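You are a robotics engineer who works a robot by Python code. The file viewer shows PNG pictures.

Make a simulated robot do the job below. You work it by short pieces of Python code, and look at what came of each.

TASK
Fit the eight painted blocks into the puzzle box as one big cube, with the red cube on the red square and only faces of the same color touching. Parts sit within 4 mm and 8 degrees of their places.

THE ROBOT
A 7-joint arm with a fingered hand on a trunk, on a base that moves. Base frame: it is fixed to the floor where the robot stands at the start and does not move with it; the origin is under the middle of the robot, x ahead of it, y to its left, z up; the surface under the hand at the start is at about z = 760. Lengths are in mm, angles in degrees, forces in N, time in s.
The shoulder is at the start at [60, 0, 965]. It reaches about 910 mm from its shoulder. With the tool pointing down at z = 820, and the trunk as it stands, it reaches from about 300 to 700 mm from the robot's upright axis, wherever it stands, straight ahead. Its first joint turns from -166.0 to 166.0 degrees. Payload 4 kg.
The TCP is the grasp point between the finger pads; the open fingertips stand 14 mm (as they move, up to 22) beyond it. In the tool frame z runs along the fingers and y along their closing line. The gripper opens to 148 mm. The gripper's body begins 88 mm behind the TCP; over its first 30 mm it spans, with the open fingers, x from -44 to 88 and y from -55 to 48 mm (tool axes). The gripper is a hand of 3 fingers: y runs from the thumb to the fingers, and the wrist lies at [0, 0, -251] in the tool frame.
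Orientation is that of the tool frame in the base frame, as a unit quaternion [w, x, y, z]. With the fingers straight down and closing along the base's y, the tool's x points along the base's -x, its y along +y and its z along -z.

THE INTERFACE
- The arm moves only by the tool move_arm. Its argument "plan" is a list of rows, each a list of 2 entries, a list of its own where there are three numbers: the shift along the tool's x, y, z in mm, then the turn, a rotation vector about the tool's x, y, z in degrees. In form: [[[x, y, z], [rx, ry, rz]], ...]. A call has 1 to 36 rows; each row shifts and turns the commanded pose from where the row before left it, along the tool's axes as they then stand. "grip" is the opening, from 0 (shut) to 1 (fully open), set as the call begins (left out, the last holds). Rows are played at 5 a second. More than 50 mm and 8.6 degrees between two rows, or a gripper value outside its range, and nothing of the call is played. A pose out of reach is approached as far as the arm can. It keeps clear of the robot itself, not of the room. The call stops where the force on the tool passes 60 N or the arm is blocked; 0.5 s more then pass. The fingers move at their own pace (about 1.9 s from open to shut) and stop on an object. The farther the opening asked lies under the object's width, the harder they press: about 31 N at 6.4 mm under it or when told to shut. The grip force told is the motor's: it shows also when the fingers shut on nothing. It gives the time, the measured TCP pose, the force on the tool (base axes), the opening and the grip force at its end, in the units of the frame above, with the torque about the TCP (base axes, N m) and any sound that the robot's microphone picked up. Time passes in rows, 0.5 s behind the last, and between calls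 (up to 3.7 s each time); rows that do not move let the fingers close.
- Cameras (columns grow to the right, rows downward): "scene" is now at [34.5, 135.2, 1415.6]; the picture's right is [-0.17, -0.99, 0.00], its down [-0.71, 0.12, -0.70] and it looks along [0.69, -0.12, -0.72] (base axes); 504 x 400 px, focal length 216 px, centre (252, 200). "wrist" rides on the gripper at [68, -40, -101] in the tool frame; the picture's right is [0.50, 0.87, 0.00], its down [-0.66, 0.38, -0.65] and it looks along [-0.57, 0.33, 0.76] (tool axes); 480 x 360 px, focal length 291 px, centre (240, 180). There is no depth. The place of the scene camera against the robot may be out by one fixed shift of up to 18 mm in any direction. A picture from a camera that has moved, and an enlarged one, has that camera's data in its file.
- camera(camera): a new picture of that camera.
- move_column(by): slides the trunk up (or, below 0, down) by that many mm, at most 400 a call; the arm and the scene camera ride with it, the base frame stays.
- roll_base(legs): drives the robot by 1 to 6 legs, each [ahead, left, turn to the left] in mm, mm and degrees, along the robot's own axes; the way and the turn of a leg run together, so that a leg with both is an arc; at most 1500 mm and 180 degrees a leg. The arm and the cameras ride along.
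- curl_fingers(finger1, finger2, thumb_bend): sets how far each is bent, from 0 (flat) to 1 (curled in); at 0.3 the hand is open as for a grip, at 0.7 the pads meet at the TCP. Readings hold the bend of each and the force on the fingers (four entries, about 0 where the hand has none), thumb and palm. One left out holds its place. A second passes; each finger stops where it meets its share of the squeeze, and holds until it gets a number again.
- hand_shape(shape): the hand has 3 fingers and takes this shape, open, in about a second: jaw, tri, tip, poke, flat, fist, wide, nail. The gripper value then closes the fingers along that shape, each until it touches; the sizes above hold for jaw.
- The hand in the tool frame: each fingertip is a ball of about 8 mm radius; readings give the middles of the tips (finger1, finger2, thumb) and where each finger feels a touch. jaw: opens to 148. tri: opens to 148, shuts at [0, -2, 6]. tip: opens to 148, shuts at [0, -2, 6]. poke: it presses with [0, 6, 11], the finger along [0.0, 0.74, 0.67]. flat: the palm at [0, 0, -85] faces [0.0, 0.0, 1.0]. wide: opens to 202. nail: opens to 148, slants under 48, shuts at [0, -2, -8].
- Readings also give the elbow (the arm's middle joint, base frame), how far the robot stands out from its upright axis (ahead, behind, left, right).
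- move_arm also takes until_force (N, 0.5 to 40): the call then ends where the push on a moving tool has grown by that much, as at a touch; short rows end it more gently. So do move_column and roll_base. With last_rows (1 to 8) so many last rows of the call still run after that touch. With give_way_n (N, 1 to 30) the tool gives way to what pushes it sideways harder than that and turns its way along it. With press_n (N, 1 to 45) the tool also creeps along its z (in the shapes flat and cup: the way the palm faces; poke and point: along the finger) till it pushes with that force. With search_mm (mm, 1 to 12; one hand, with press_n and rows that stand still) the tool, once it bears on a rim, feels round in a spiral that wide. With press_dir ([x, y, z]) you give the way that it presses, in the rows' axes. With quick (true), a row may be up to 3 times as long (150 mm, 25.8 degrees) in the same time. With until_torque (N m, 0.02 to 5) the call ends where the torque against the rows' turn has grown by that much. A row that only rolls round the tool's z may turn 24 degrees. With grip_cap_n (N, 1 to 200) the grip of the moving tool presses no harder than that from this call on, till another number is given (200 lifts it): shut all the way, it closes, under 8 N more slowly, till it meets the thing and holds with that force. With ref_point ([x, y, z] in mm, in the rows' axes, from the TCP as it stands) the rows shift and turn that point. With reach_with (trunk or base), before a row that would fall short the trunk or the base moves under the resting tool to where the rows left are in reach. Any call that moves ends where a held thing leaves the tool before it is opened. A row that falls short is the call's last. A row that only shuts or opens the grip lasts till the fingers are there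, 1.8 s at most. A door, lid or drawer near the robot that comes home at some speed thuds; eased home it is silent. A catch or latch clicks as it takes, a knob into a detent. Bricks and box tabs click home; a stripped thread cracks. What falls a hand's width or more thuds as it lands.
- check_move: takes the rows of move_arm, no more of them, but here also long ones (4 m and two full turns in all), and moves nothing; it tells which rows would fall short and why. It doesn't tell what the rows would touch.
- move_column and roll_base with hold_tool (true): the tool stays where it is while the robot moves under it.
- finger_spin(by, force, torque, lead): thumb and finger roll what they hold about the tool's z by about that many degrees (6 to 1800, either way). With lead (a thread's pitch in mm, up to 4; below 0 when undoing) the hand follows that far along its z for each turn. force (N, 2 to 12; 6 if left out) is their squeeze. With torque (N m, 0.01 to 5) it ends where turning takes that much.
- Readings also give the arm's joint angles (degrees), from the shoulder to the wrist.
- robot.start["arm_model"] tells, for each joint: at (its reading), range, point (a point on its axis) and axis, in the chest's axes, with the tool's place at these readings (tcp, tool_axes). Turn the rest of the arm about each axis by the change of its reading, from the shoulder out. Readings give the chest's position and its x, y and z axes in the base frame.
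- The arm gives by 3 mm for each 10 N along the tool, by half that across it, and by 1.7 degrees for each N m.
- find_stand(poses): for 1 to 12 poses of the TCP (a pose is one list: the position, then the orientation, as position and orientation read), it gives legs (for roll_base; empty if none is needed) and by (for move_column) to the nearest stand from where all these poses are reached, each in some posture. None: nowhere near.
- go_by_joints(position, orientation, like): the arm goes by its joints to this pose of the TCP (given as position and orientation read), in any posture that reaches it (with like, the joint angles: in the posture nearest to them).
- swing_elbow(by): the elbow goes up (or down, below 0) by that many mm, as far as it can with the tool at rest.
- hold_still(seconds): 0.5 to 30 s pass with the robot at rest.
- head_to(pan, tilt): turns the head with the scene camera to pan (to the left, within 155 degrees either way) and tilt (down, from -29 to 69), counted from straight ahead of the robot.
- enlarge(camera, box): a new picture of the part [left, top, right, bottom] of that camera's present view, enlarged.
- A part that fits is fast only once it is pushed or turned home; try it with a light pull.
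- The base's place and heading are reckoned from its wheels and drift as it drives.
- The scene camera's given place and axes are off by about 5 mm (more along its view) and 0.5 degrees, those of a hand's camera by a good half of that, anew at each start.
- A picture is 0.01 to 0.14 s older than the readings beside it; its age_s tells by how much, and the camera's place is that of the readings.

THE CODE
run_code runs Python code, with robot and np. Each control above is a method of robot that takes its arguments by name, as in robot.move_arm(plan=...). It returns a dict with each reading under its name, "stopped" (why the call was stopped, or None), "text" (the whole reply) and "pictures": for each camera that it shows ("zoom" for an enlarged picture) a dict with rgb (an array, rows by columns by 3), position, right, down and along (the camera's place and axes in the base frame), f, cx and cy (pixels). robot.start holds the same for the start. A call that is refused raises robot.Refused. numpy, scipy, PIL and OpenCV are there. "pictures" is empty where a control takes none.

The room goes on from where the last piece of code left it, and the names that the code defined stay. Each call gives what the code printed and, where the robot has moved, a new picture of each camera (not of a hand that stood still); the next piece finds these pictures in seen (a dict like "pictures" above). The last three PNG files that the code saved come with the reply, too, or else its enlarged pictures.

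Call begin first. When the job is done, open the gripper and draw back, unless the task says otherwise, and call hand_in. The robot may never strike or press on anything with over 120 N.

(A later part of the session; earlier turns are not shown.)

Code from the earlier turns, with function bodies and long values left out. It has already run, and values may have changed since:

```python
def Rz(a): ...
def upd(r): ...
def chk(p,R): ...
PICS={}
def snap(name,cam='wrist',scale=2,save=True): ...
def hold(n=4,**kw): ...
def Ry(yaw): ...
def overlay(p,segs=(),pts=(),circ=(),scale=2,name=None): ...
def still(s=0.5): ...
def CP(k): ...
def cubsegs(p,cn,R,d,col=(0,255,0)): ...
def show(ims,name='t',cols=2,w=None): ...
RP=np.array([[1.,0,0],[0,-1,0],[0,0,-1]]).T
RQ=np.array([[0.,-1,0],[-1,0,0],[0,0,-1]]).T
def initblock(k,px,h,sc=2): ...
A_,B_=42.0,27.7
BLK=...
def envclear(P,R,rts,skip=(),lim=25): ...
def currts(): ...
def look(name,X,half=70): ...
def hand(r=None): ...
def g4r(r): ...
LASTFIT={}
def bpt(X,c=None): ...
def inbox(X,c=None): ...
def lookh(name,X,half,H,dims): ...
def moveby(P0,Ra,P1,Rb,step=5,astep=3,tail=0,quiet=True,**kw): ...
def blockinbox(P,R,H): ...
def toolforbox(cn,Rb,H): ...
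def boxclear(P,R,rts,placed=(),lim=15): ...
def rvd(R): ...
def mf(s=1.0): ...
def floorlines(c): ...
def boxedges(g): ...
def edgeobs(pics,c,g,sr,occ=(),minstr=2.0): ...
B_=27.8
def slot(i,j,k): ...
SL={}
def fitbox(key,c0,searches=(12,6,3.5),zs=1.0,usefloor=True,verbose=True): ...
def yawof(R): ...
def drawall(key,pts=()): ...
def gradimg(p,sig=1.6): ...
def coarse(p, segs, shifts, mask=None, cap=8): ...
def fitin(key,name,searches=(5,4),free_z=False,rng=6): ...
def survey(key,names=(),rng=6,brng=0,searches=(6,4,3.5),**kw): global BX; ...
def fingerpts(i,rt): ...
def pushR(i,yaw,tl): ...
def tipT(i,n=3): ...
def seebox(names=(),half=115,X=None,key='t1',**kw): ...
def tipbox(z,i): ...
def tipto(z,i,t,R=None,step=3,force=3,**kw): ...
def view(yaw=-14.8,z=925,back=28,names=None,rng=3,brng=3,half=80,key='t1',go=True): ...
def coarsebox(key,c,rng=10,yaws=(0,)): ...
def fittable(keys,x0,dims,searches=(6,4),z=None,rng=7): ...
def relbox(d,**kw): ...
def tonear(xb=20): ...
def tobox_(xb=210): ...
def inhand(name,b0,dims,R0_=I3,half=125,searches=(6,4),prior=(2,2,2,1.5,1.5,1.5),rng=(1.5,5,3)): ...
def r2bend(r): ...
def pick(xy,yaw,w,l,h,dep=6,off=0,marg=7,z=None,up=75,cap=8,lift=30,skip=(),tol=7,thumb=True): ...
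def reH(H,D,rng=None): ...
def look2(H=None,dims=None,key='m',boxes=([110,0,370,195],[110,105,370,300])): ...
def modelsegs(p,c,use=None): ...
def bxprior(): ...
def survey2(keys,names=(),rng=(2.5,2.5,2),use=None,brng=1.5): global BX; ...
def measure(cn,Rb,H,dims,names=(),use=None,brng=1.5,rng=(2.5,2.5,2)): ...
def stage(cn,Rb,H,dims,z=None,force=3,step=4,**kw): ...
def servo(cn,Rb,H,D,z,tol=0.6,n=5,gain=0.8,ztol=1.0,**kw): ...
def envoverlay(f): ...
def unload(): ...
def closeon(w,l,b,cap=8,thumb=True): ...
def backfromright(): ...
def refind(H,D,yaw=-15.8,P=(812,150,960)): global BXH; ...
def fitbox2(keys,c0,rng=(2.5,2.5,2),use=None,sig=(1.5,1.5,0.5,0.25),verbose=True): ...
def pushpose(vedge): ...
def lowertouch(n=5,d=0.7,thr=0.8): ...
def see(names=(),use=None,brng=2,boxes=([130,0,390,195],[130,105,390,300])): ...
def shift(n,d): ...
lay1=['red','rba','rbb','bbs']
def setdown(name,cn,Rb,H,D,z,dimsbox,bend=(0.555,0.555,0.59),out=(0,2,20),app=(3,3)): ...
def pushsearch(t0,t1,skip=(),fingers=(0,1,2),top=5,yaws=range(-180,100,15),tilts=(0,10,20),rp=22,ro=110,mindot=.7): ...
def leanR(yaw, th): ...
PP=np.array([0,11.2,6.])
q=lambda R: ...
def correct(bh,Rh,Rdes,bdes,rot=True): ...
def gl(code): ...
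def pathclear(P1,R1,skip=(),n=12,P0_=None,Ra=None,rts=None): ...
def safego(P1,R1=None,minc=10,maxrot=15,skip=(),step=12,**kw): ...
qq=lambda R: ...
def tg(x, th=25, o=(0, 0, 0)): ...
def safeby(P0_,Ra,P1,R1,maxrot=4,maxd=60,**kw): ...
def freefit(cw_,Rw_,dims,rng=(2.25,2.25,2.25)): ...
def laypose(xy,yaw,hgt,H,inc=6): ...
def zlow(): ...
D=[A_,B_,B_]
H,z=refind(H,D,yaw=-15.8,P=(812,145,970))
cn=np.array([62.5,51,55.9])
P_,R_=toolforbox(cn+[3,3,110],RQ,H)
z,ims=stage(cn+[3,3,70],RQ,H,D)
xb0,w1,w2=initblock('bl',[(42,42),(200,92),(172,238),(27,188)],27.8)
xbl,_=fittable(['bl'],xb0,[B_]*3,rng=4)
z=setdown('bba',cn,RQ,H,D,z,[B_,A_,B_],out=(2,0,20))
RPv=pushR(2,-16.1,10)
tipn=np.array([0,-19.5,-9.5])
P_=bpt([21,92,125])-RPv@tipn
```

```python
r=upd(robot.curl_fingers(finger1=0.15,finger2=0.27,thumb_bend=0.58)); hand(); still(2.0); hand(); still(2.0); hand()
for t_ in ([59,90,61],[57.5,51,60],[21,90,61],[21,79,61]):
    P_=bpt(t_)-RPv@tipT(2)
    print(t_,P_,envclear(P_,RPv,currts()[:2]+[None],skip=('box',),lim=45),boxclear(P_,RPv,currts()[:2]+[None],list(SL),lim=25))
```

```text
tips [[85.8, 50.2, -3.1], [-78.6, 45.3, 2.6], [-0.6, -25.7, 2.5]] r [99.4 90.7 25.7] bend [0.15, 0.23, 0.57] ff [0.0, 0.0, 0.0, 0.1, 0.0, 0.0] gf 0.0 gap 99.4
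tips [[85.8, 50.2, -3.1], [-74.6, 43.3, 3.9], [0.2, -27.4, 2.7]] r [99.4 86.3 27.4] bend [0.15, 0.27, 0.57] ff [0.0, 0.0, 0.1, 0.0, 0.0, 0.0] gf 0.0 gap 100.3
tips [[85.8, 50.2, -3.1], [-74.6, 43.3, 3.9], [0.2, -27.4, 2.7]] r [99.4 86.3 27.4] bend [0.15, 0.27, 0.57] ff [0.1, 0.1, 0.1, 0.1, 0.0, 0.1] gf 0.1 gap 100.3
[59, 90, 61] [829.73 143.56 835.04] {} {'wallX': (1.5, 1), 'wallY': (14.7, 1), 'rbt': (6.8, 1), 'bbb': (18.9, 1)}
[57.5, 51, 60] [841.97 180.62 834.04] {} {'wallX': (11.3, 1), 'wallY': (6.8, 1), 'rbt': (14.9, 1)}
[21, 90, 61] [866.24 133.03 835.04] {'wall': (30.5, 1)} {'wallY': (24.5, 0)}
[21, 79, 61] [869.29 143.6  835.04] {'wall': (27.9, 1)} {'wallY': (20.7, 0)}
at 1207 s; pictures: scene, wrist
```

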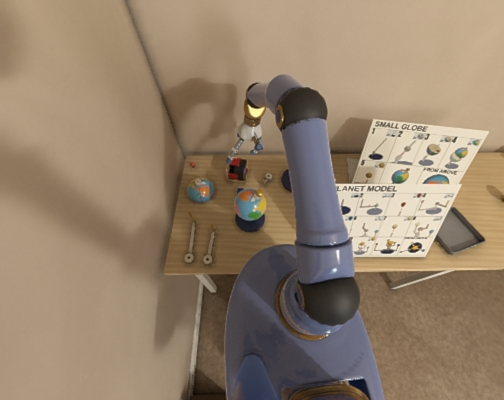

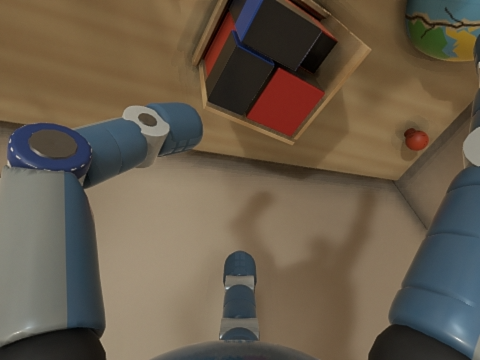

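```python
safego(bpt([22,93,100])-RPv@tipT(2),RPv,skip=('box',),minc=15,step=8)
z,ims=see([],use=list(SL),brng=3); print(tipbox(z,2))
r=tipto(z,2,[21.5,88,61],step=3); hand()
z,ims=see(['bbb'],use=lay1+['rbt','bba'],brng=3); print(tipbox(z,2)); show(ims)
```

```text
rot 0.3 {'wall': (32.1, 1, np.float64(1.0))}
t 1210.0 stop None p [865.2, 131.4, 874.5] y [0.28 0.94 0.17] z [ 0.05  0.17 -0.98] F [0.2, -0.5, -0.2] gap 100.3 gf 0.0 J [-4.2, 58.5, 6.5, 67.6, 4.5, 50.1, -68.5]
box [850.51 159.48 766.51 164.17] n 469 med 0.18 score 3.7
[ 21.34  91.72 100.32]
tips [[85.8, 50.2, -3.1], [-74.6, 43.3, 3.9], [0.2, -27.4, 2.7]] r [99.4 86.3 27.4] bend [0.15, 0.27, 0.57] ff [0.1, 0.0, 0.0, 0.0, 0.0, 0.2] gf 0.0 gap 100.3
box [849.44 158.43 765.97 164.02] n 380 med 0.15 score 3.53
bbb u -0.4..41.6 v 45.4..73.2 yaw 0.5 z 42.0 n 64 inl 0.88
[22.03 87.29 61.16]
at 1214 s; pictures: scene, wrist, t.png
```

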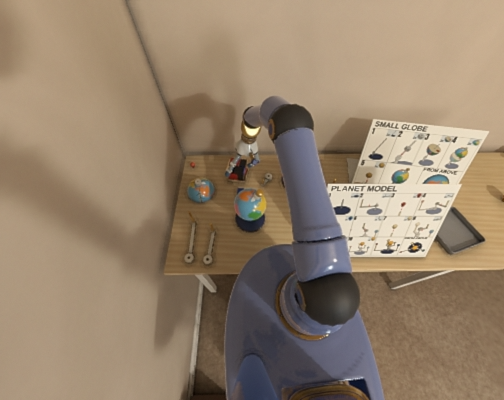

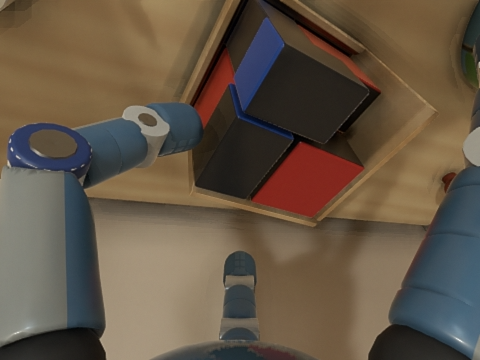

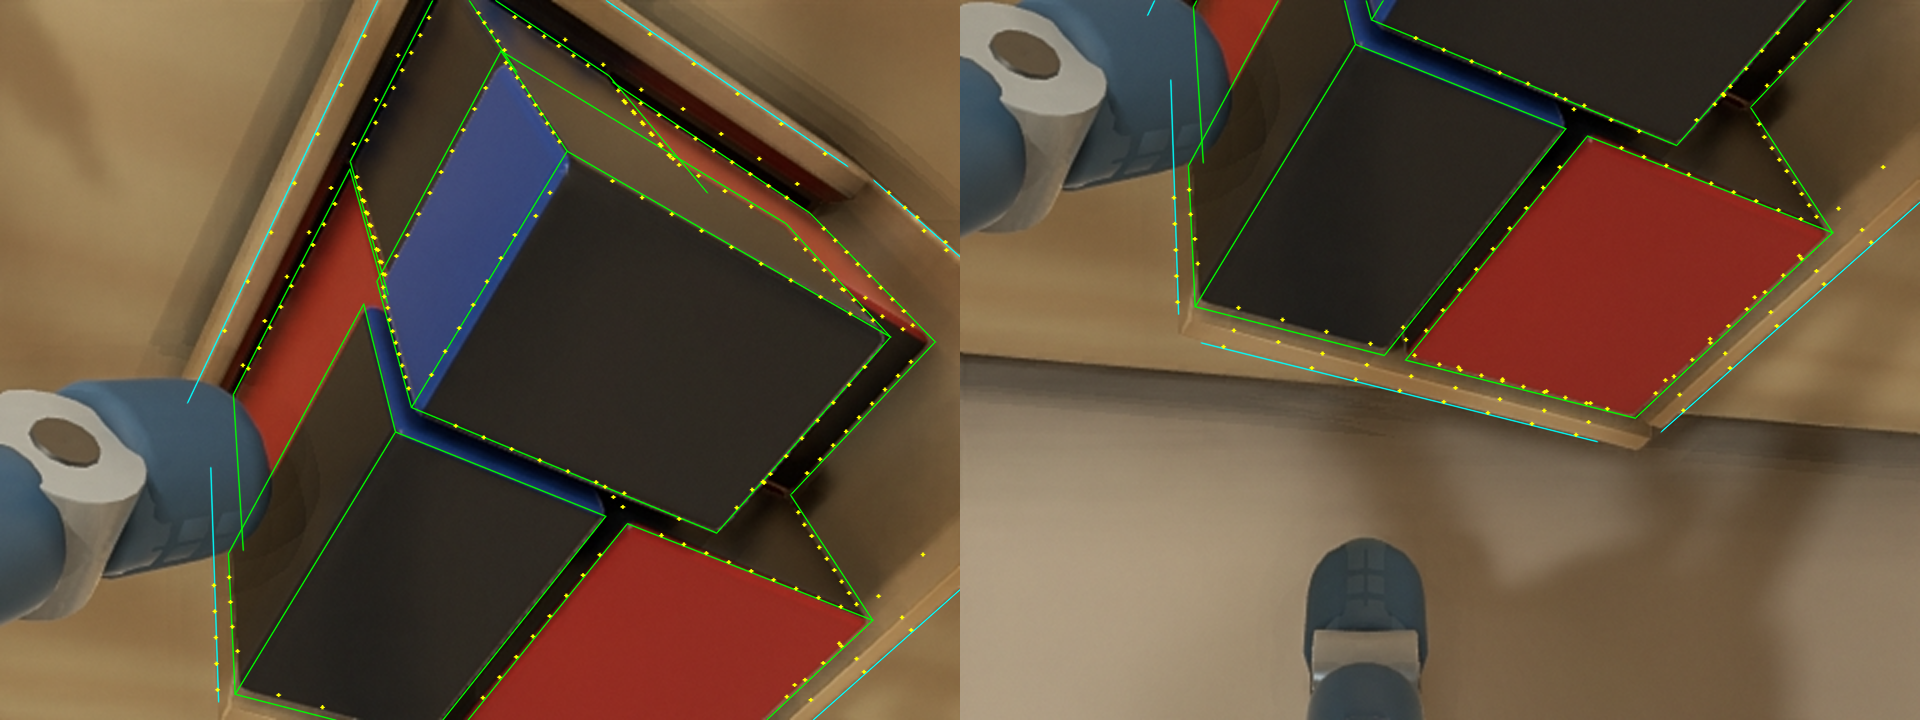

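```python
r=relbox([0,-7.0,0],step=1.0,until_force=2); hand(); shift('bbb',[0,-1,0])
z,ims=see(['bbb'],use=lay1+['rbt','bba'],brng=3); print(tipbox(z,2))
gap=SL['bbb'][0][1]-13.9-42.7; print('gap',gap)
if gap>0.7:
    r=relbox([0,-gap,0],step=0.8,until_force=2); hand(); shift('bbb',[0,-gap*.8,0])
    z,ims=see(['bbb'],use=lay1+['rbt','bba'],brng=3); print(tipbox(z,2))
show(ims)
```

```text
tips [[85.8, 50.2, -3.1], [-74.6, 43.3, 3.9], [0.2, -27.4, 2.7]] r [99.4 86.3 27.4] bend [0.15, 0.27, 0.57] ff [0.0, 0.0, 0.0, 0.0, 0.1, 0.1] gf 0.1 gap 100.3
box [848.9  158.7  767.81 164.  ] n 374 med 0.16 score 3.54
bbb u -0.1..41.9 v 43.0..70.8 yaw 0.2 z 42.0 n 57 inl 0.81
[21.55 80.02 61.6 ]
gap 0.31163801983935
at 1217 s; pictures: scene, wrist, t.png
```

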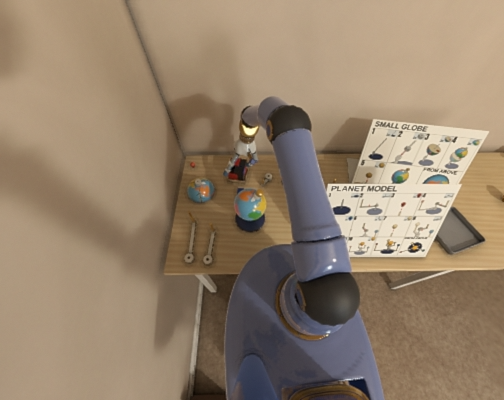

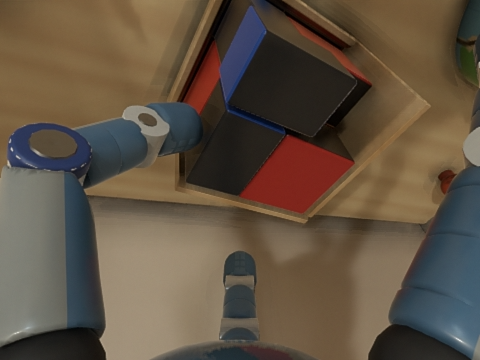

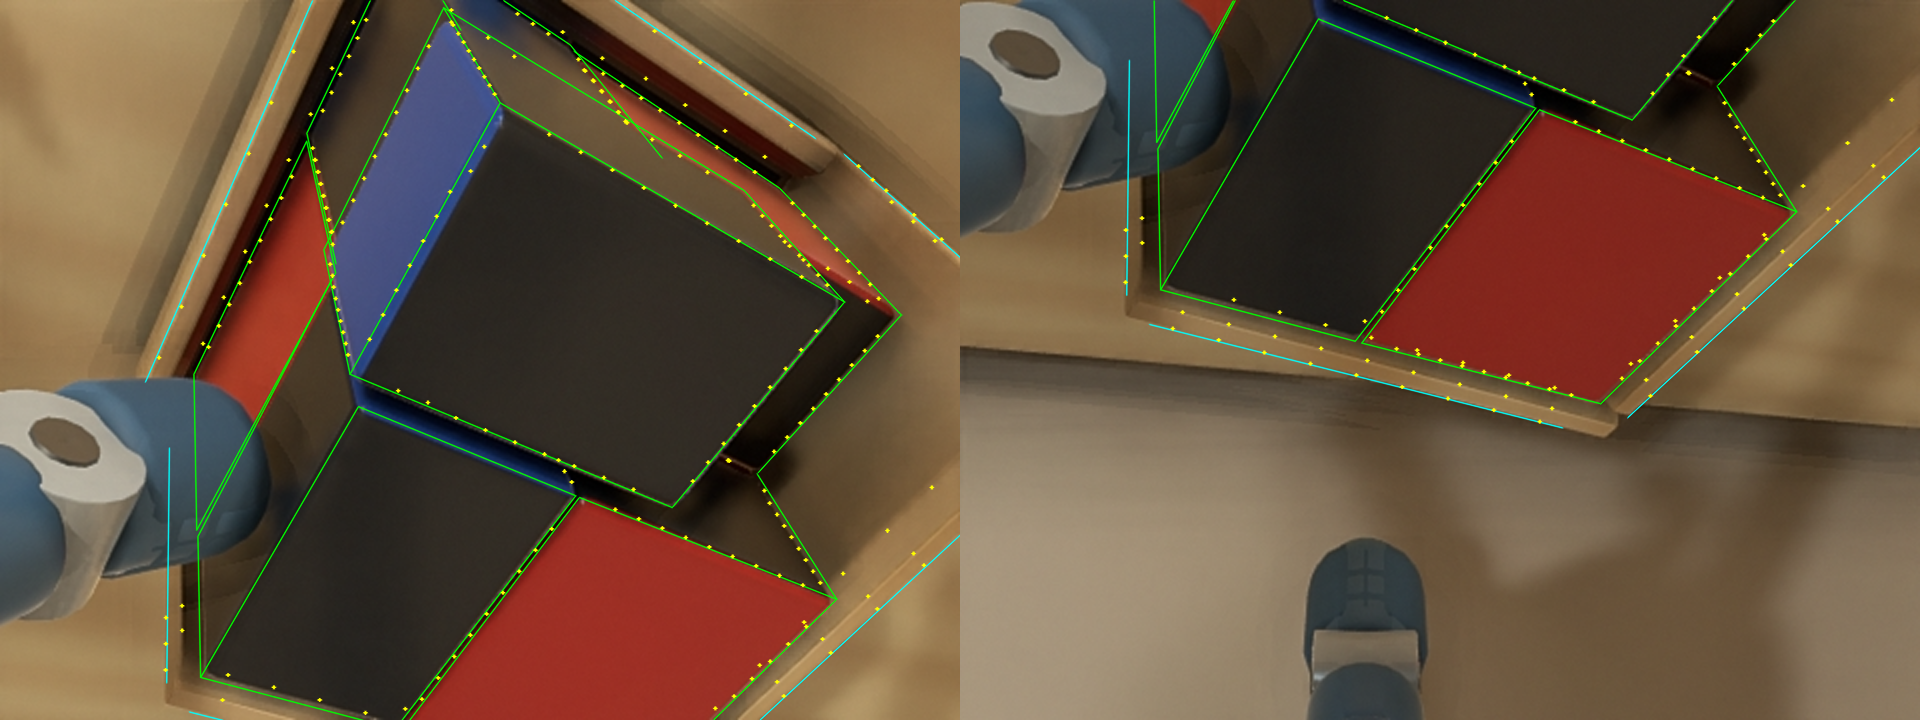

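```python
relbox([0,11,3],step=3); relbox([0,0,32],step=8); relbox([38,0,0],step=10)
r=upd(robot.curl_fingers(finger1=0.1,finger2=0.08)); still(3.0); hand()
for t_ in ([60,90,61],[60,82,61],[59,66,61],[58,51,60]):
    P_=bpt(t_)-RPv@tipT(2)
    print(t_,envclear(P_,RPv,currts(),skip=('box',),lim=45),boxclear(P_,RPv,currts(),list(SL),lim=20))
z,ims=see(['bba'],use=lay1+['rbt','bbb'],brng=3); print(tipbox(z,2)); show(ims)
```

```text
tips [[90.8, 52.5, -6.8], [-91.7, 52.9, -8.2], [-0.3, -25.7, 2.4]] r [104.9 105.9  25.7] bend [0.1, 0.08, 0.58] ff [0.0, 0.0, 0.0, 0.1, 0.1, 0.0] gf 0.1 gap 104.9
[60, 90, 61] {'globe': (43.7, 4)} {'bbs': (15.9, 2), 'bbb': (18.1, 2), 'bba': (7.8, 2)}
[60, 82, 61] {'globe': (44.6, 4)} {'rbb': (17.6, 2), 'bbs': (10.5, 2), 'bbb': (13.0, 2), 'bba': (-0.2, 2)}
[59, 66, 61] {} {'rbb': (14.6, 2), 'rba': (19.7, 2), 'bbs': (7.5, 2), 'bbb': (7.8, 2), 'bba': (-16.2, 2)}
[58, 51, 60] {'wall': (41.5, 1)} {'red': (15.0, 2), 'rbb': (13.4, 2), 'rba': (8.5, 2), 'bbs': (6.5, 2), 'rbt': (9.8, 2), 'bbb': (6.7, 2), 'bba': (-21.3, 2)}
box [850.49 158.49 766.84 164.06] n 439 med 0.17 score 3.68
bba u 44.6..72.4 v 30.6..72.6 yaw 1.2 z 42.0 n 79 inl 0.73
[61.15 91.57 98.23]
at 1225 s; pictures: scene, wrist, t.png
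```

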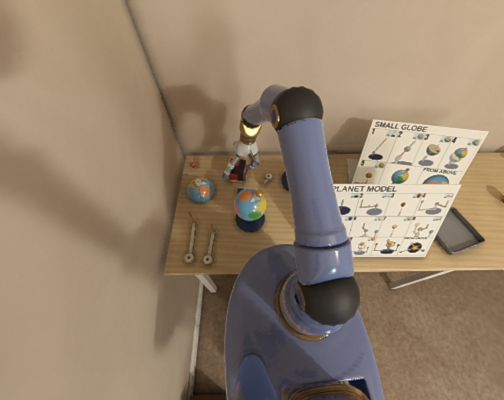

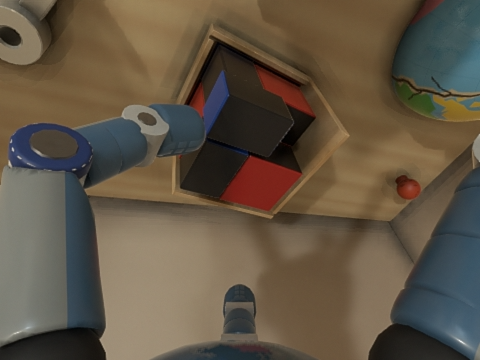

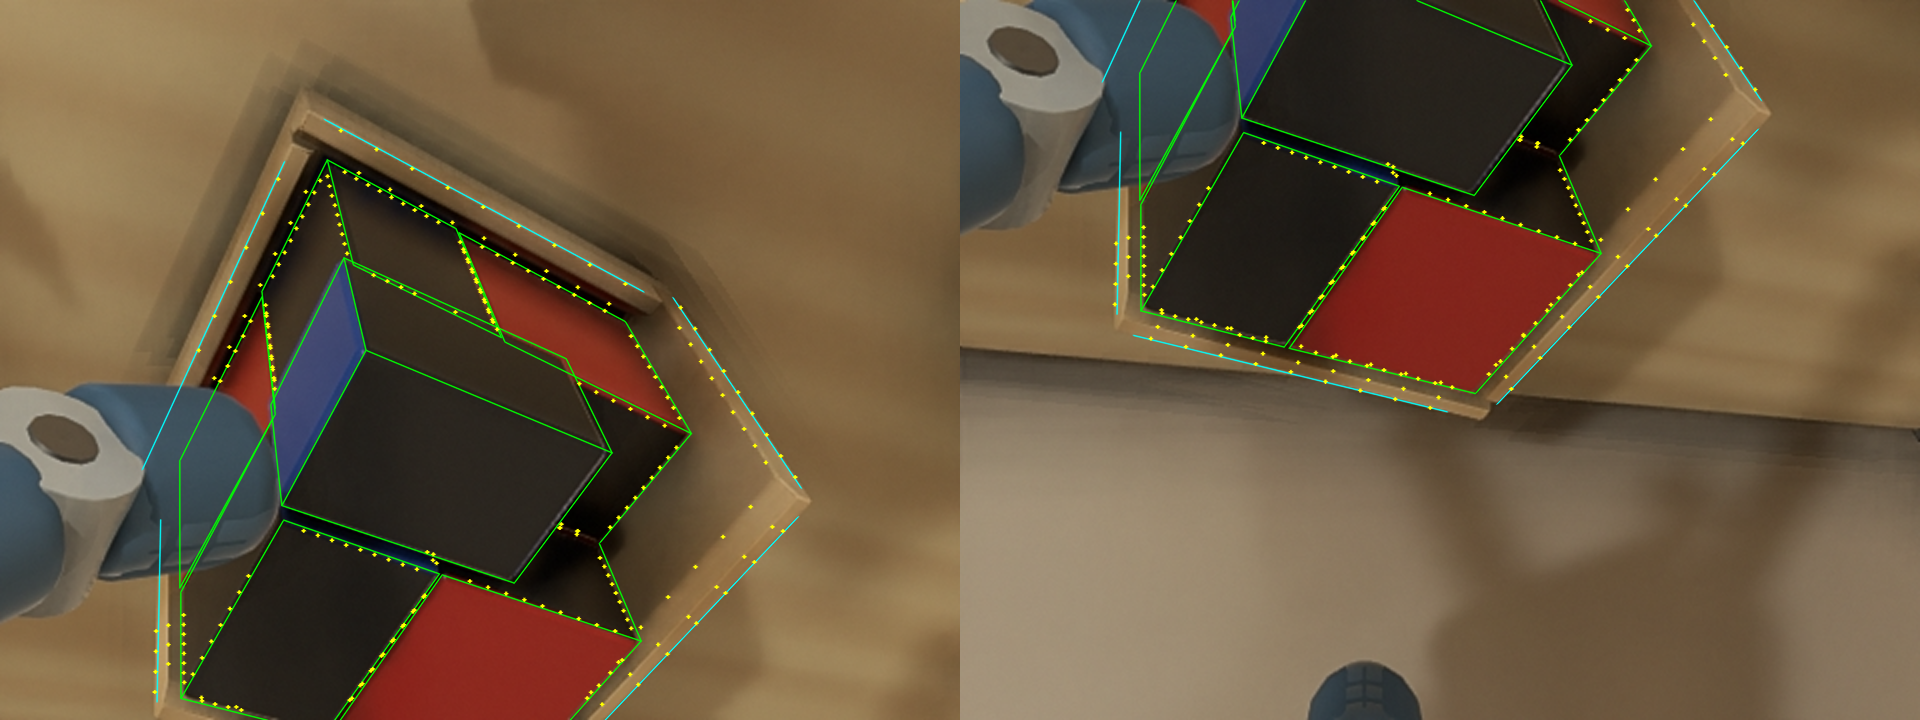

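```python
r=tipto(z,2,[59.8,89,61],step=3)
z,ims=see(['bba'],use=lay1+['rbt','bbb'],brng=2); t_=tipbox(z,2); print(t_)
r=tipto(z,2,[59.7,83,60.5],step=1.5,force=2.5)
r=relbox([-0.8,-14,0],step=1.5,until_force=2.5); hand(); shift('bba',[-0.6,-12.8,0])
z,ims=see(['bba'],use=lay1+['rbt','bbb'],brng=4); print(tipbox(z,2)); show(ims)
```

```text
box [850.67 158.   767.4  164.04] n 426 med 0.16 score 3.61
bba u 44.4..72.2 v 30.5..72.5 yaw 1.5 z 42.0 n 84 inl 0.76
[58.86 86.7  58.8 ]
tips [[90.8, 52.5, -6.8], [-91.7, 52.9, -8.2], [-0.3, -25.7, 2.4]] r [104.9 105.9  25.7] bend [0.1, 0.08, 0.57] ff [0.0, 0.1, 0.1, 0.1, 0.1, 0.0] gf 0.0 gap 105.1
box [850.14 159.57 766.27 163.96] n 342 med 0.16 score 3.52
bba u 44.1..71.9 v 17.8..59.8 yaw 0.0 z 42.0 n 73 inl 0.82
[59.81 69.46 61.4 ]
at 1232 s; pictures: scene, wrist, t.png
```

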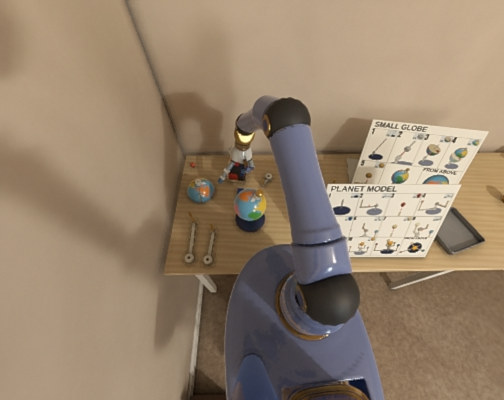

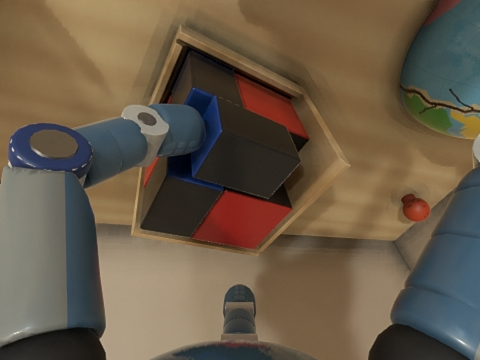

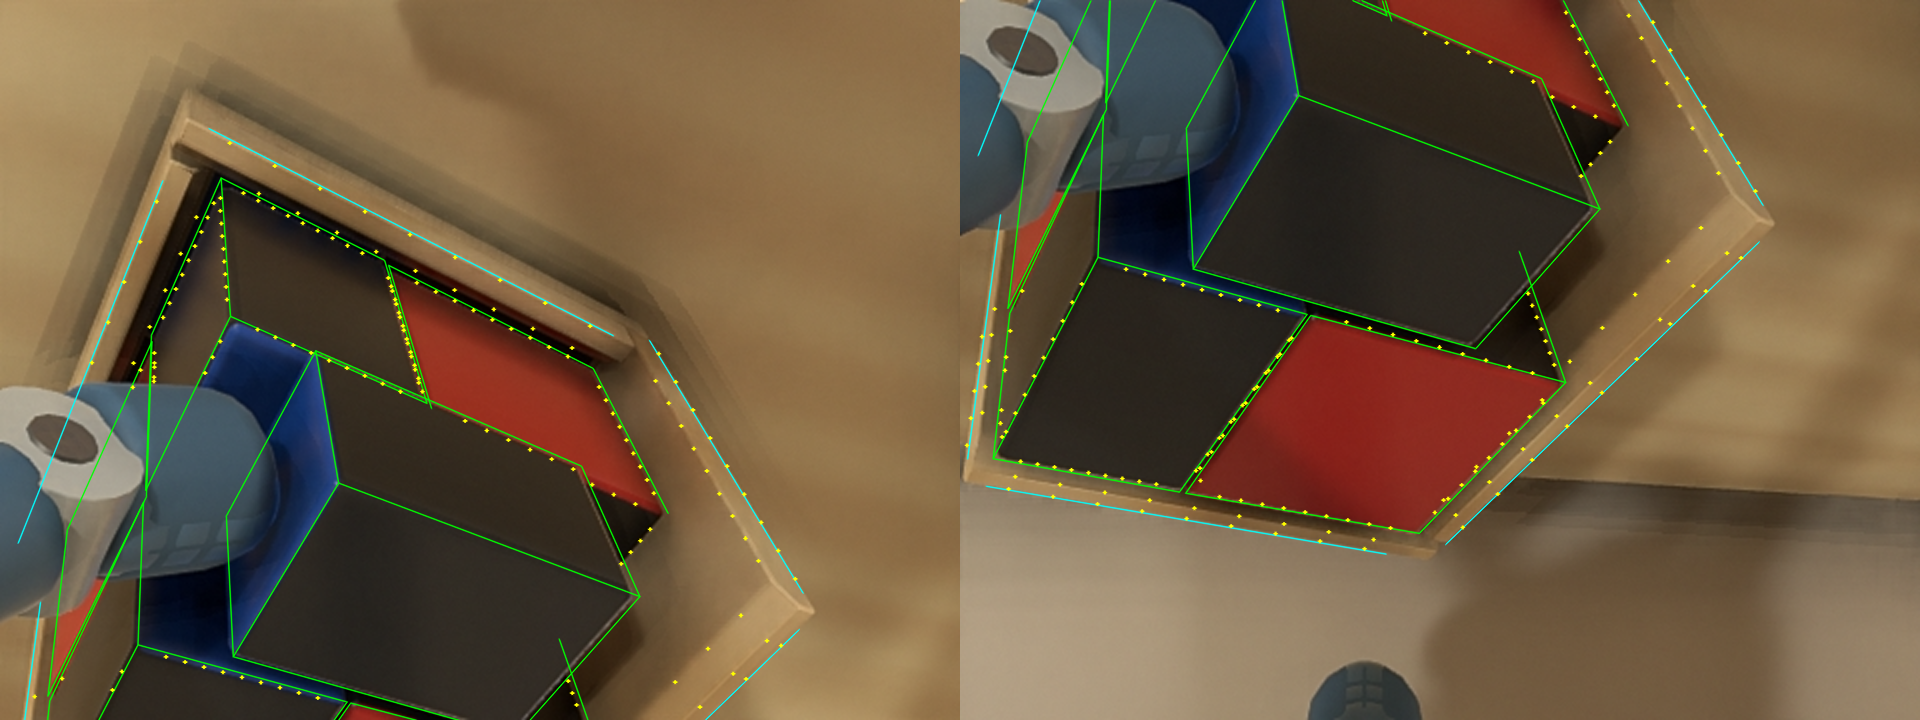

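```python
r=relbox([-1.6,-12,0],step=1.5,until_force=2.5); hand(); shift('bba',[-1.0,-12,0])
z,ims=see(['bba'],use=lay1+['rbt','bbb'],brng=4); print(tipbox(z,2))
gap=SL['bba'][0][1]-21-0.7; print('gap',gap); assert 0<gap<9
r=relbox([-0.5,-(gap-0.6),0],step=1.0,until_force=2); hand(); shift('bba',[-0.3,-(gap-0.6),0])
z,ims=see(['bba'],use=lay1+['rbt','bbb'],brng=3); print(tipbox(z,2)); show(ims)
```

```text
tips [[90.8, 52.5, -6.8], [-91.7, 52.9, -8.2], [-0.3, -25.7, 2.4]] r [104.9 105.9  25.7] bend [0.1, 0.08, 0.57] ff [0.0, 0.0, 0.0, 0.0, 0.1, 0.0] gf 0.6 gap 105.1
box [850.15 160.16 766.48 164.21] n 314 med 0.11 score 3.53
bba u 43.4..71.2 v 6.3..48.3 yaw 2.1 z 42.0 n 79 inl 0.89
[56.18 57.67 61.87]
gap 5.561628748647094
tips [[90.8, 52.5, -6.8], [-91.7, 52.9, -8.2], [-0.3, -25.7, 2.4]] r [104.9 105.9  25.7] bend [0.1, 0.08, 0.57] ff [0.1, 0.0, 0.1, 0.1, 0.0, 0.1] gf 0.2 gap 105.1
box [850.25 158.02 765.64 164.09] n 316 med 0.13 score 3.61
bba u 43.6..71.4 v 0.9..42.9 yaw 2.1 z 42.0 n 82 inl 0.8
[56.57 52.35 61.8 ]
at 1237 s; pictures: scene, wrist, t.png
```

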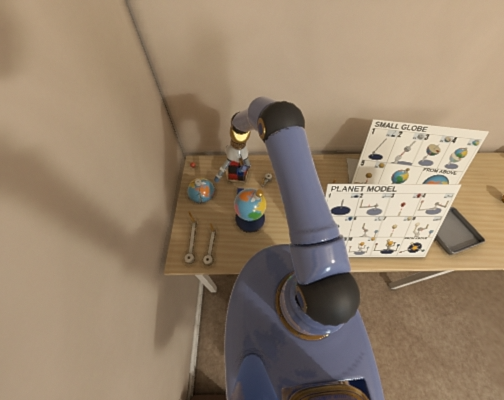

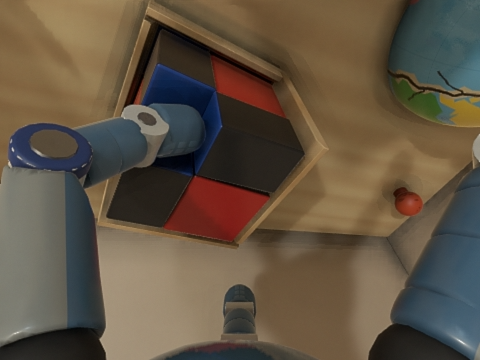

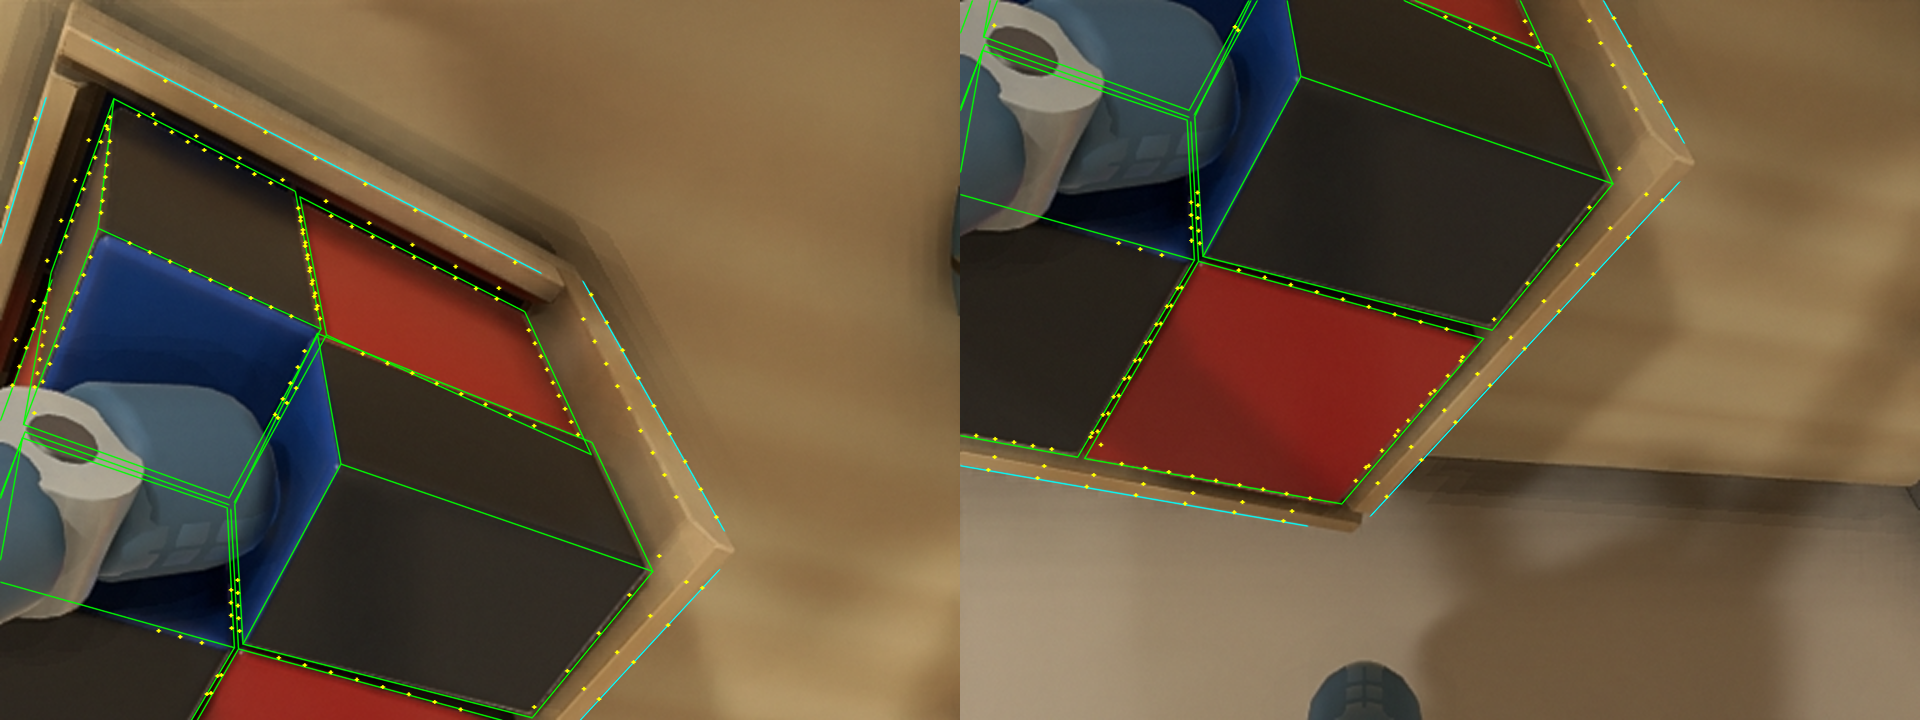

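```python
relbox([2,8,2],step=2,until_force=2.5); relbox([3,4,60],step=10); relbox([0,0,40],step=15)
hold(6,grip=g4r(31),grip_cap_n=8); hand()
DB=[B_]*3
for yw in (81.6,-8.4,-98.4,-188.4):
    for th in (0,-6):
        R_=leanR(yw,th); P_=np.array([xbl[0],xbl[1],760+B_-4])-R_@PP
        print(yw,th,envclear(P_,R_,[31]*3,lim=40,skip=('table','blue')),envclear(P_+[0,0,60],R_,[31]*3,lim=40),robot.find_stand(poses=[[*P_,*qq(R_)]])['text'].replace('\n',' '))
for th in (0,-6,-12):
  for dep in (3,4):
    Rd=leanR(0,th).T@Ry(0); bd=PP-Rd@np.array([0,0,-(B_/2-dep)]); Hn=np.r_[bd+[0,-4.5,-1],rvd(Rd)]
    for hz in np.arange(8,20,.5):
        P_,R_=toolforbox(np.array([57.1,59.1,55.9+hz]),RP,Hn); w_=boxclear(P_,R_,[21,21,15],list(SL),lim=20)
        if min(v_[0] for v_ in w_.values())>0: print(th,dep,hz,w_); break
```

```text
tips [[26.0, 15.1, 6.0], [-27.4, 16.2, 5.8], [0.5, -30.8, 6.4]] r [30.1 31.8 30.8] bend [0.58, 0.58, 0.57] ff [0.0, 0.0, 0.1, 0.1, 0.0, 0.0] gf 0.1 gap 46.3
81.6 0 {'globe': (28.5, 3), 'box': (-16.7, 2)} {'globe': (25.0, 0), 'box': (10.1, 2)} legs: [] by: 0.0
81.6 -6 {'globe': (34.5, 0), 'box': (-22.0, 2)} {'globe': (29.9, 0), 'box': (7.6, 2)} legs: [[75.0, 0.0, 0.0]] by: 0.0
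-8.4 0 {'globe': (-34.8, 4), 'knob': (1.3, 4), 'hub3': (26.6, 2), 'pin3': (28.5, 2), 'box': (3.2, 1)} {'globe': (13.3, 4), 'knob': (7.6, 4), 'box': (22.4, 1)} legs: [] by: 0.0
-8.4 -6 {'globe': (-35.6, 4), 'knob': (1.3, 4), 'hub3': (24.7, 2), 'pin3': (24.9, 2), 'box': (2.5, 1)} {'globe': (8.9, 4), 'knob': (-1.4, 4), 'box': (22.8, 1)} legs: [] by: 0.0
-98.4 0 {'globe': (1.7, 2), 'gbase': (31.2, 2), 'hub3': (29.0, 1), 'pin3': (28.8, 1), 'box': (38.4, 0)} {'globe': (-4.1, 2)} legs: [] by: 0.0
-98.4 -6 {'globe': (-5.3, 3), 'gbase': (28.5, 2), 'gstem': (37.9, 2), 'hub3': (30.4, 1), 'pin3': (31.2, 1)} {'globe': (-9.1, 2)} legs: [] by: 0.0
-188.4 0 {'globe': (8.6, 1), 'gbase': (36.4, 1), 'box': (-0.6, 0)} {'globe': (2.1, 1), 'box': (20.4, 0)} legs: [] by: 0.0
-188.4 -6 {'globe': (10.2, 1), 'gbase': (37.6, 1), 'box': (-0.4, 0)} {'globe': (4.9, 1), 'box': (21.1, 0)} legs: [] by: 0.0
0 3 12.5 {'rbt': (6.5, 1), 'bbb': (0.5, 1), 'bba': (7.4, 0)}
0 4 13.5 {'rbt': (6.5, 1), 'bbb': (0.5, 1), 'bba': (7.4, 0)}
-6 3 12.0 {'rbt': (6.8, 1), 'bbb': (0.4, 1), 'bba': (7.2, 0)}
-6 4 13.0 {'rbt': (6.8, 1), 'bbb': (0.4, 1), 'bba': (7.2, 0)}
-12 3 11.5 {'rbt': (7.0, 1), 'bbb': (0.3, 1), 'bba': (7.1, 0)}
-12 4 12.5 {'rbt': (7.0, 1), 'bbb': (0.3, 1), 'bba': (7.1, 0)}
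at 1245 s; pictures: scene, wrist
```

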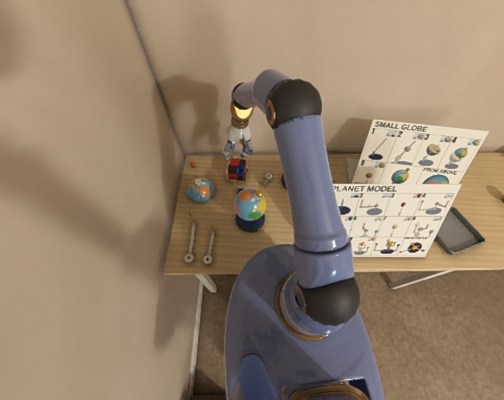

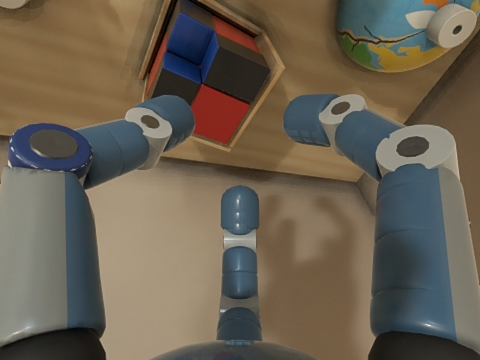

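```python
print(inbox(np.array([xbl[0],xbl[1],774.])))
for yw in (81.6,-188.4):
    for th in (0,4,8):
        R_=leanR(yw,th); P_=np.array([xbl[0],xbl[1],760+B_-4])-R_@PP
        for hz in (0,15,40,70):
            print(yw,th,hz,envclear(P_+[0,0,hz],R_,[30]*3,lim=40,skip=('table','blue','box')),boxclear(P_+[0,0,hz],R_,[30]*3,list(SL),lim=22))
```

```text
[138.98  72.26   8.36]
81.6 0 0 {'globe': (28.5, 3)} {'rimU': (13.2, 2), 'rimV': (18.7, 2), 'floor': (18.2, 2), 'rba': (16.0, 2), 'bbs': (2.9, 2), 'bbb': (18.4, 2), 'bba': (8.5, 2)}
81.6 0 15 {'globe': (25.8, 0)} {'rba': (21.9, 2), 'bbs': (10.8, 2), 'bbb': (21.0, 2), 'bba': (11.0, 2)}
81.6 0 40 {'globe': (22.9, 0)} {'bba': (20.1, 2)}
81.6 0 70 {'globe': (27.3, 0)} {}
81.6 4 0 {'globe': (20.7, 3)} {'rimU': (15.5, 2), 'rimV': (20.7, 2), 'floor': (20.4, 2), 'rba': (18.7, 2), 'bbs': (6.9, 2), 'bba': (9.7, 2)}
81.6 4 15 {'globe': (22.5, 0)} {'bbs': (13.1, 2), 'bba': (13.7, 2)}
81.6 4 40 {'globe': (19.5, 0)} {}
81.6 4 70 {'globe': (24.1, 0)} {}
81.6 8 0 {'globe': (12.9, 3)} {'rimU': (17.7, 2), 'rba': (21.5, 2), 'bbs': (10.5, 2), 'bba': (12.2, 2)}
81.6 8 15 {'globe': (17.9, 3)} {'bbs': (15.2, 2), 'bba': (16.6, 2)}
81.6 8 40 {'globe': (16.3, 0)} {}
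81.6 8 70 {'globe': (20.5, 0)} {}
-188.4 0 0 {'globe': (9.0, 1), 'gbase': (36.9, 1)} {'bbs': (15.7, 0)}
-188.4 0 15 {'globe': (3.3, 1)} {'bbs': (19.7, 0)}
-188.4 0 40 {'globe': (-0.4, 1)} {}
-188.4 0 70 {'globe': (5.7, 1)} {}
-188.4 4 0 {'globe': (8.1, 1), 'gbase': (36.1, 1)} {'bbs': (16.0, 0)}
-188.4 4 15 {'globe': (2.3, 1)} {'bbs': (19.7, 0)}
-188.4 4 40 {'globe': (-1.9, 1)} {}
-188.4 4 70 {'globe': (3.9, 1)} {}
-188.4 8 0 {'globe': (7.2, 1), 'gbase': (35.3, 1)} {'bbs': (16.4, 0)}
-188.4 8 15 {'globe': (1.6, 1)} {'bbs': (19.7, 0)}
-188.4 8 40 {'globe': (-3.1, 1)} {}
-188.4 8 70 {'globe': (2.1, 1)} {}
at 1245 s; pictures: none, as the robot has not moved
```

```python
LB=5
Rd=leanR(0,LB).T@Rz(0); bd=PP-Rd@np.array([0,0,B_/2-4.3]); print(Rd,bd)
def bpose(cw_,yw,hz): 
    R_=leanR(yw,LB); return cw_-R_@bd+[0,0,hz],R_
cw=np.array([xbl[0],xbl[1],760+B_/2]); yw=xbl[2]+90
safego([815,150,985],Ry(30),maxrot=55,skip=('box',),minc=25,step=15)
P_,R_=bpose(cw,yw,170)
safego(P_+[30,0,20],R_,maxrot=60,skip=('box',),minc=20,step=15)
chk(*bpose(cw,yw,0))
hold(3,grip=g4r(30))
safego(*bpose(cw+[8,0,0],yw,100),skip=('box',),minc=18,step=10)
safego(*bpose(cw+[3,0,0],yw,60),skip=('box',),minc=16,step=6,until_force=3)
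zz=look('pk',cw,85)
x6,ims=fittable(['pk'],[cw[0],cw[1],yw],DB,rng=6); print(x6,LASTFIT)
ims.append(overlay(CP('pk'),cubsegs(CP('pk'),cw,Rz(yw),DB)))
snap('g',save=False); ims[-1]=overlay(CP('g'),circ=[(np.array([630,124,872.]),64,(0,255,0))]); show(ims)
```

```text
[[-1.    0.    0.  ]
 [ 0.    1.   -0.09]
 [ 0.   -0.09 -1.  ]] [ 0.   12.04 15.56]
rot 47.3 {}
t 1248.1 stop None p [814.2, 149.0, 985.6] y [-0.5   0.86  0.  ] z [-0.  0. -1.] F [0.7, -0.1, 0.5] gap 46.3 gf 0.1 J [-7.2, 44.2, 11.8, 74.0, -9.1, 62.7, -99.7]
rot 51.8 {}
t 1251.3 stop None p [791.8, 157.3, 979.9] y [-0.98  0.15 -0.09] z [ 0.09 -0.01 -1.  ] F [-0.1, 0.4, 0.1] gap 46.3 gf 0.2 J [-2.4, 38.9, 21.1, 86.8, -19.4, 53.0, -141.0]
every row is in reach
fingertips at the last pose, as now bent (base frame): [[742.0, 130.0, 784.0], [749.0, 183.0, 784.0], [791.0, 150.0, 788.0]]
rot 0.3 {'globe': (40.0, 0, np.float64(1.0))}
t 1255.7 stop None p [766.7, 155.1, 889.6] y [-0.99  0.14 -0.09] z [ 0.09 -0.01 -1.  ] F [0.0, 0.0, 0.5] gap 44.0 gf 0.0 J [-4.0, 44.5, 18.2, 95.3, -23.8, 39.3, -136.4]
rot 0.4 {'globe': (23.5, 0, np.float64(1.0))}
t 1258.7 stop None p [765.3, 154.2, 849.9] y [-0.98  0.15 -0.09] z [ 0.09 -0.01 -1.  ] F [-0.1, 0.7, -0.4] gap 44.0 gf 0.0 J [-5.4, 48.6, 16.4, 95.4, -25.5, 35.1, -134.2]
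fit [751.26 155.37  82.56] n 64 med 0.08 inl 0.98
[751.26 155.37  82.56] {'n': 64, 'inl': np.float64(0.984375), 'score': np.float64(8.964814598436178)}
at 1259 s; pictures: scene, wrist, t.png
```

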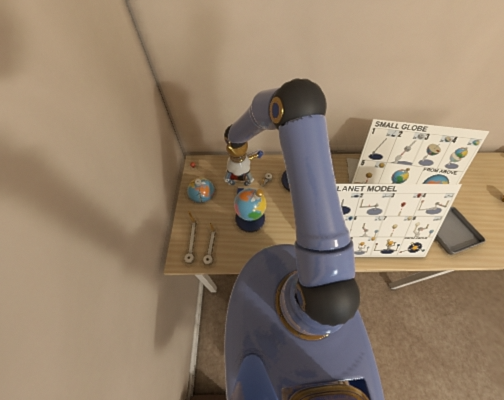

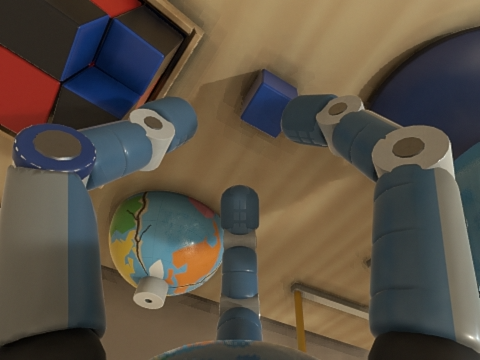

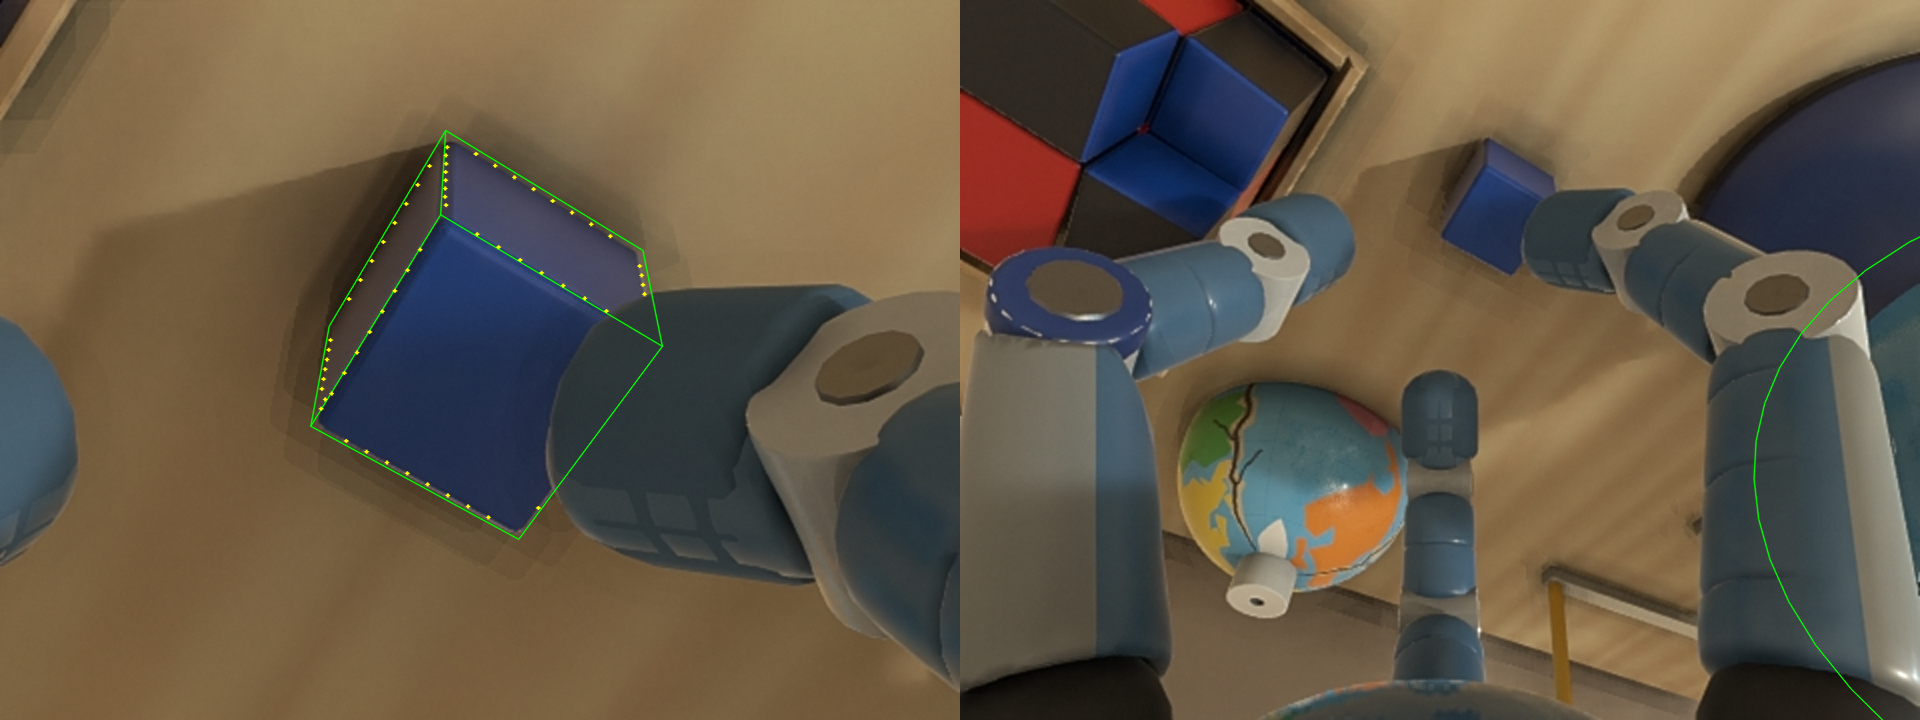

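```python
cw=np.array([x6[0],x6[1],760+B_/2]); yw=x6[2]; tl=zz['tool']
for hgt in (16,0):
    P_,R_=bpose(cw,yw,hgt); print(envclear(P_,R_,currts(),skip=('box','blue')),boxclear(P_,R_,currts(),list(SL),lim=14))
    safeby(*tl,P_,R_,step=3,until_force=2.5)
    cw,Rw,ims=freefit(cw,Rz(yw),DB); tl=PICS['h']['tool']; yw=np.degrees(np.arctan2(Rw[1,0],Rw[0,0]))
    print(cw,rvd(Rw),'in hand err',tl[1].T@(cw-tl[0])-bd,rvd(tl[1].T@Rw@Rd.T))
hand(); show(ims)
```

```text
{'globe': (22.8, 0)} {'bbs': (13.1, 2)}
by [ -4.04  -0.88 -43.94] rot 1.0
fit [-0.26 13.15 33.12 -0.35 -1.04 -0.07] n 95 med 0.03 inl 0.99
[751.99 155.25 774.42] [ 1.09 -0.67 82.83] in hand err [-0.26  1.12 17.56] [-0.07 -1.14 -0.31]
{'globe': (20.3, 3), 'table': (15.7, 0)} {'bbs': (6.5, 2), 'bba': (9.5, 2)}
by [  0.29   0.31 -17.54] rot 0.5
fit [ 0.81 11.57 15.69 -0.45 -0.88 -0.11] n 100 med 0.08 inl 0.97
[752.11 155.54 774.44] [ 0.98 -0.36 83.  ] in hand err [ 0.81 -0.47  0.13] [-0.2  -1.42 -0.07]
tips [[26.0, 15.1, 6.0], [-25.9, 15.2, 5.7], [-0.3, -30.1, 5.6]] r [30.1 30.  30.1] bend [0.58, 0.58, 0.58] ff [0.0, 0.1, 0.0, 0.0, 0.0, 0.0] gf 0.0 gap 44.0
at 1266 s; pictures: scene, wrist, t.png
```

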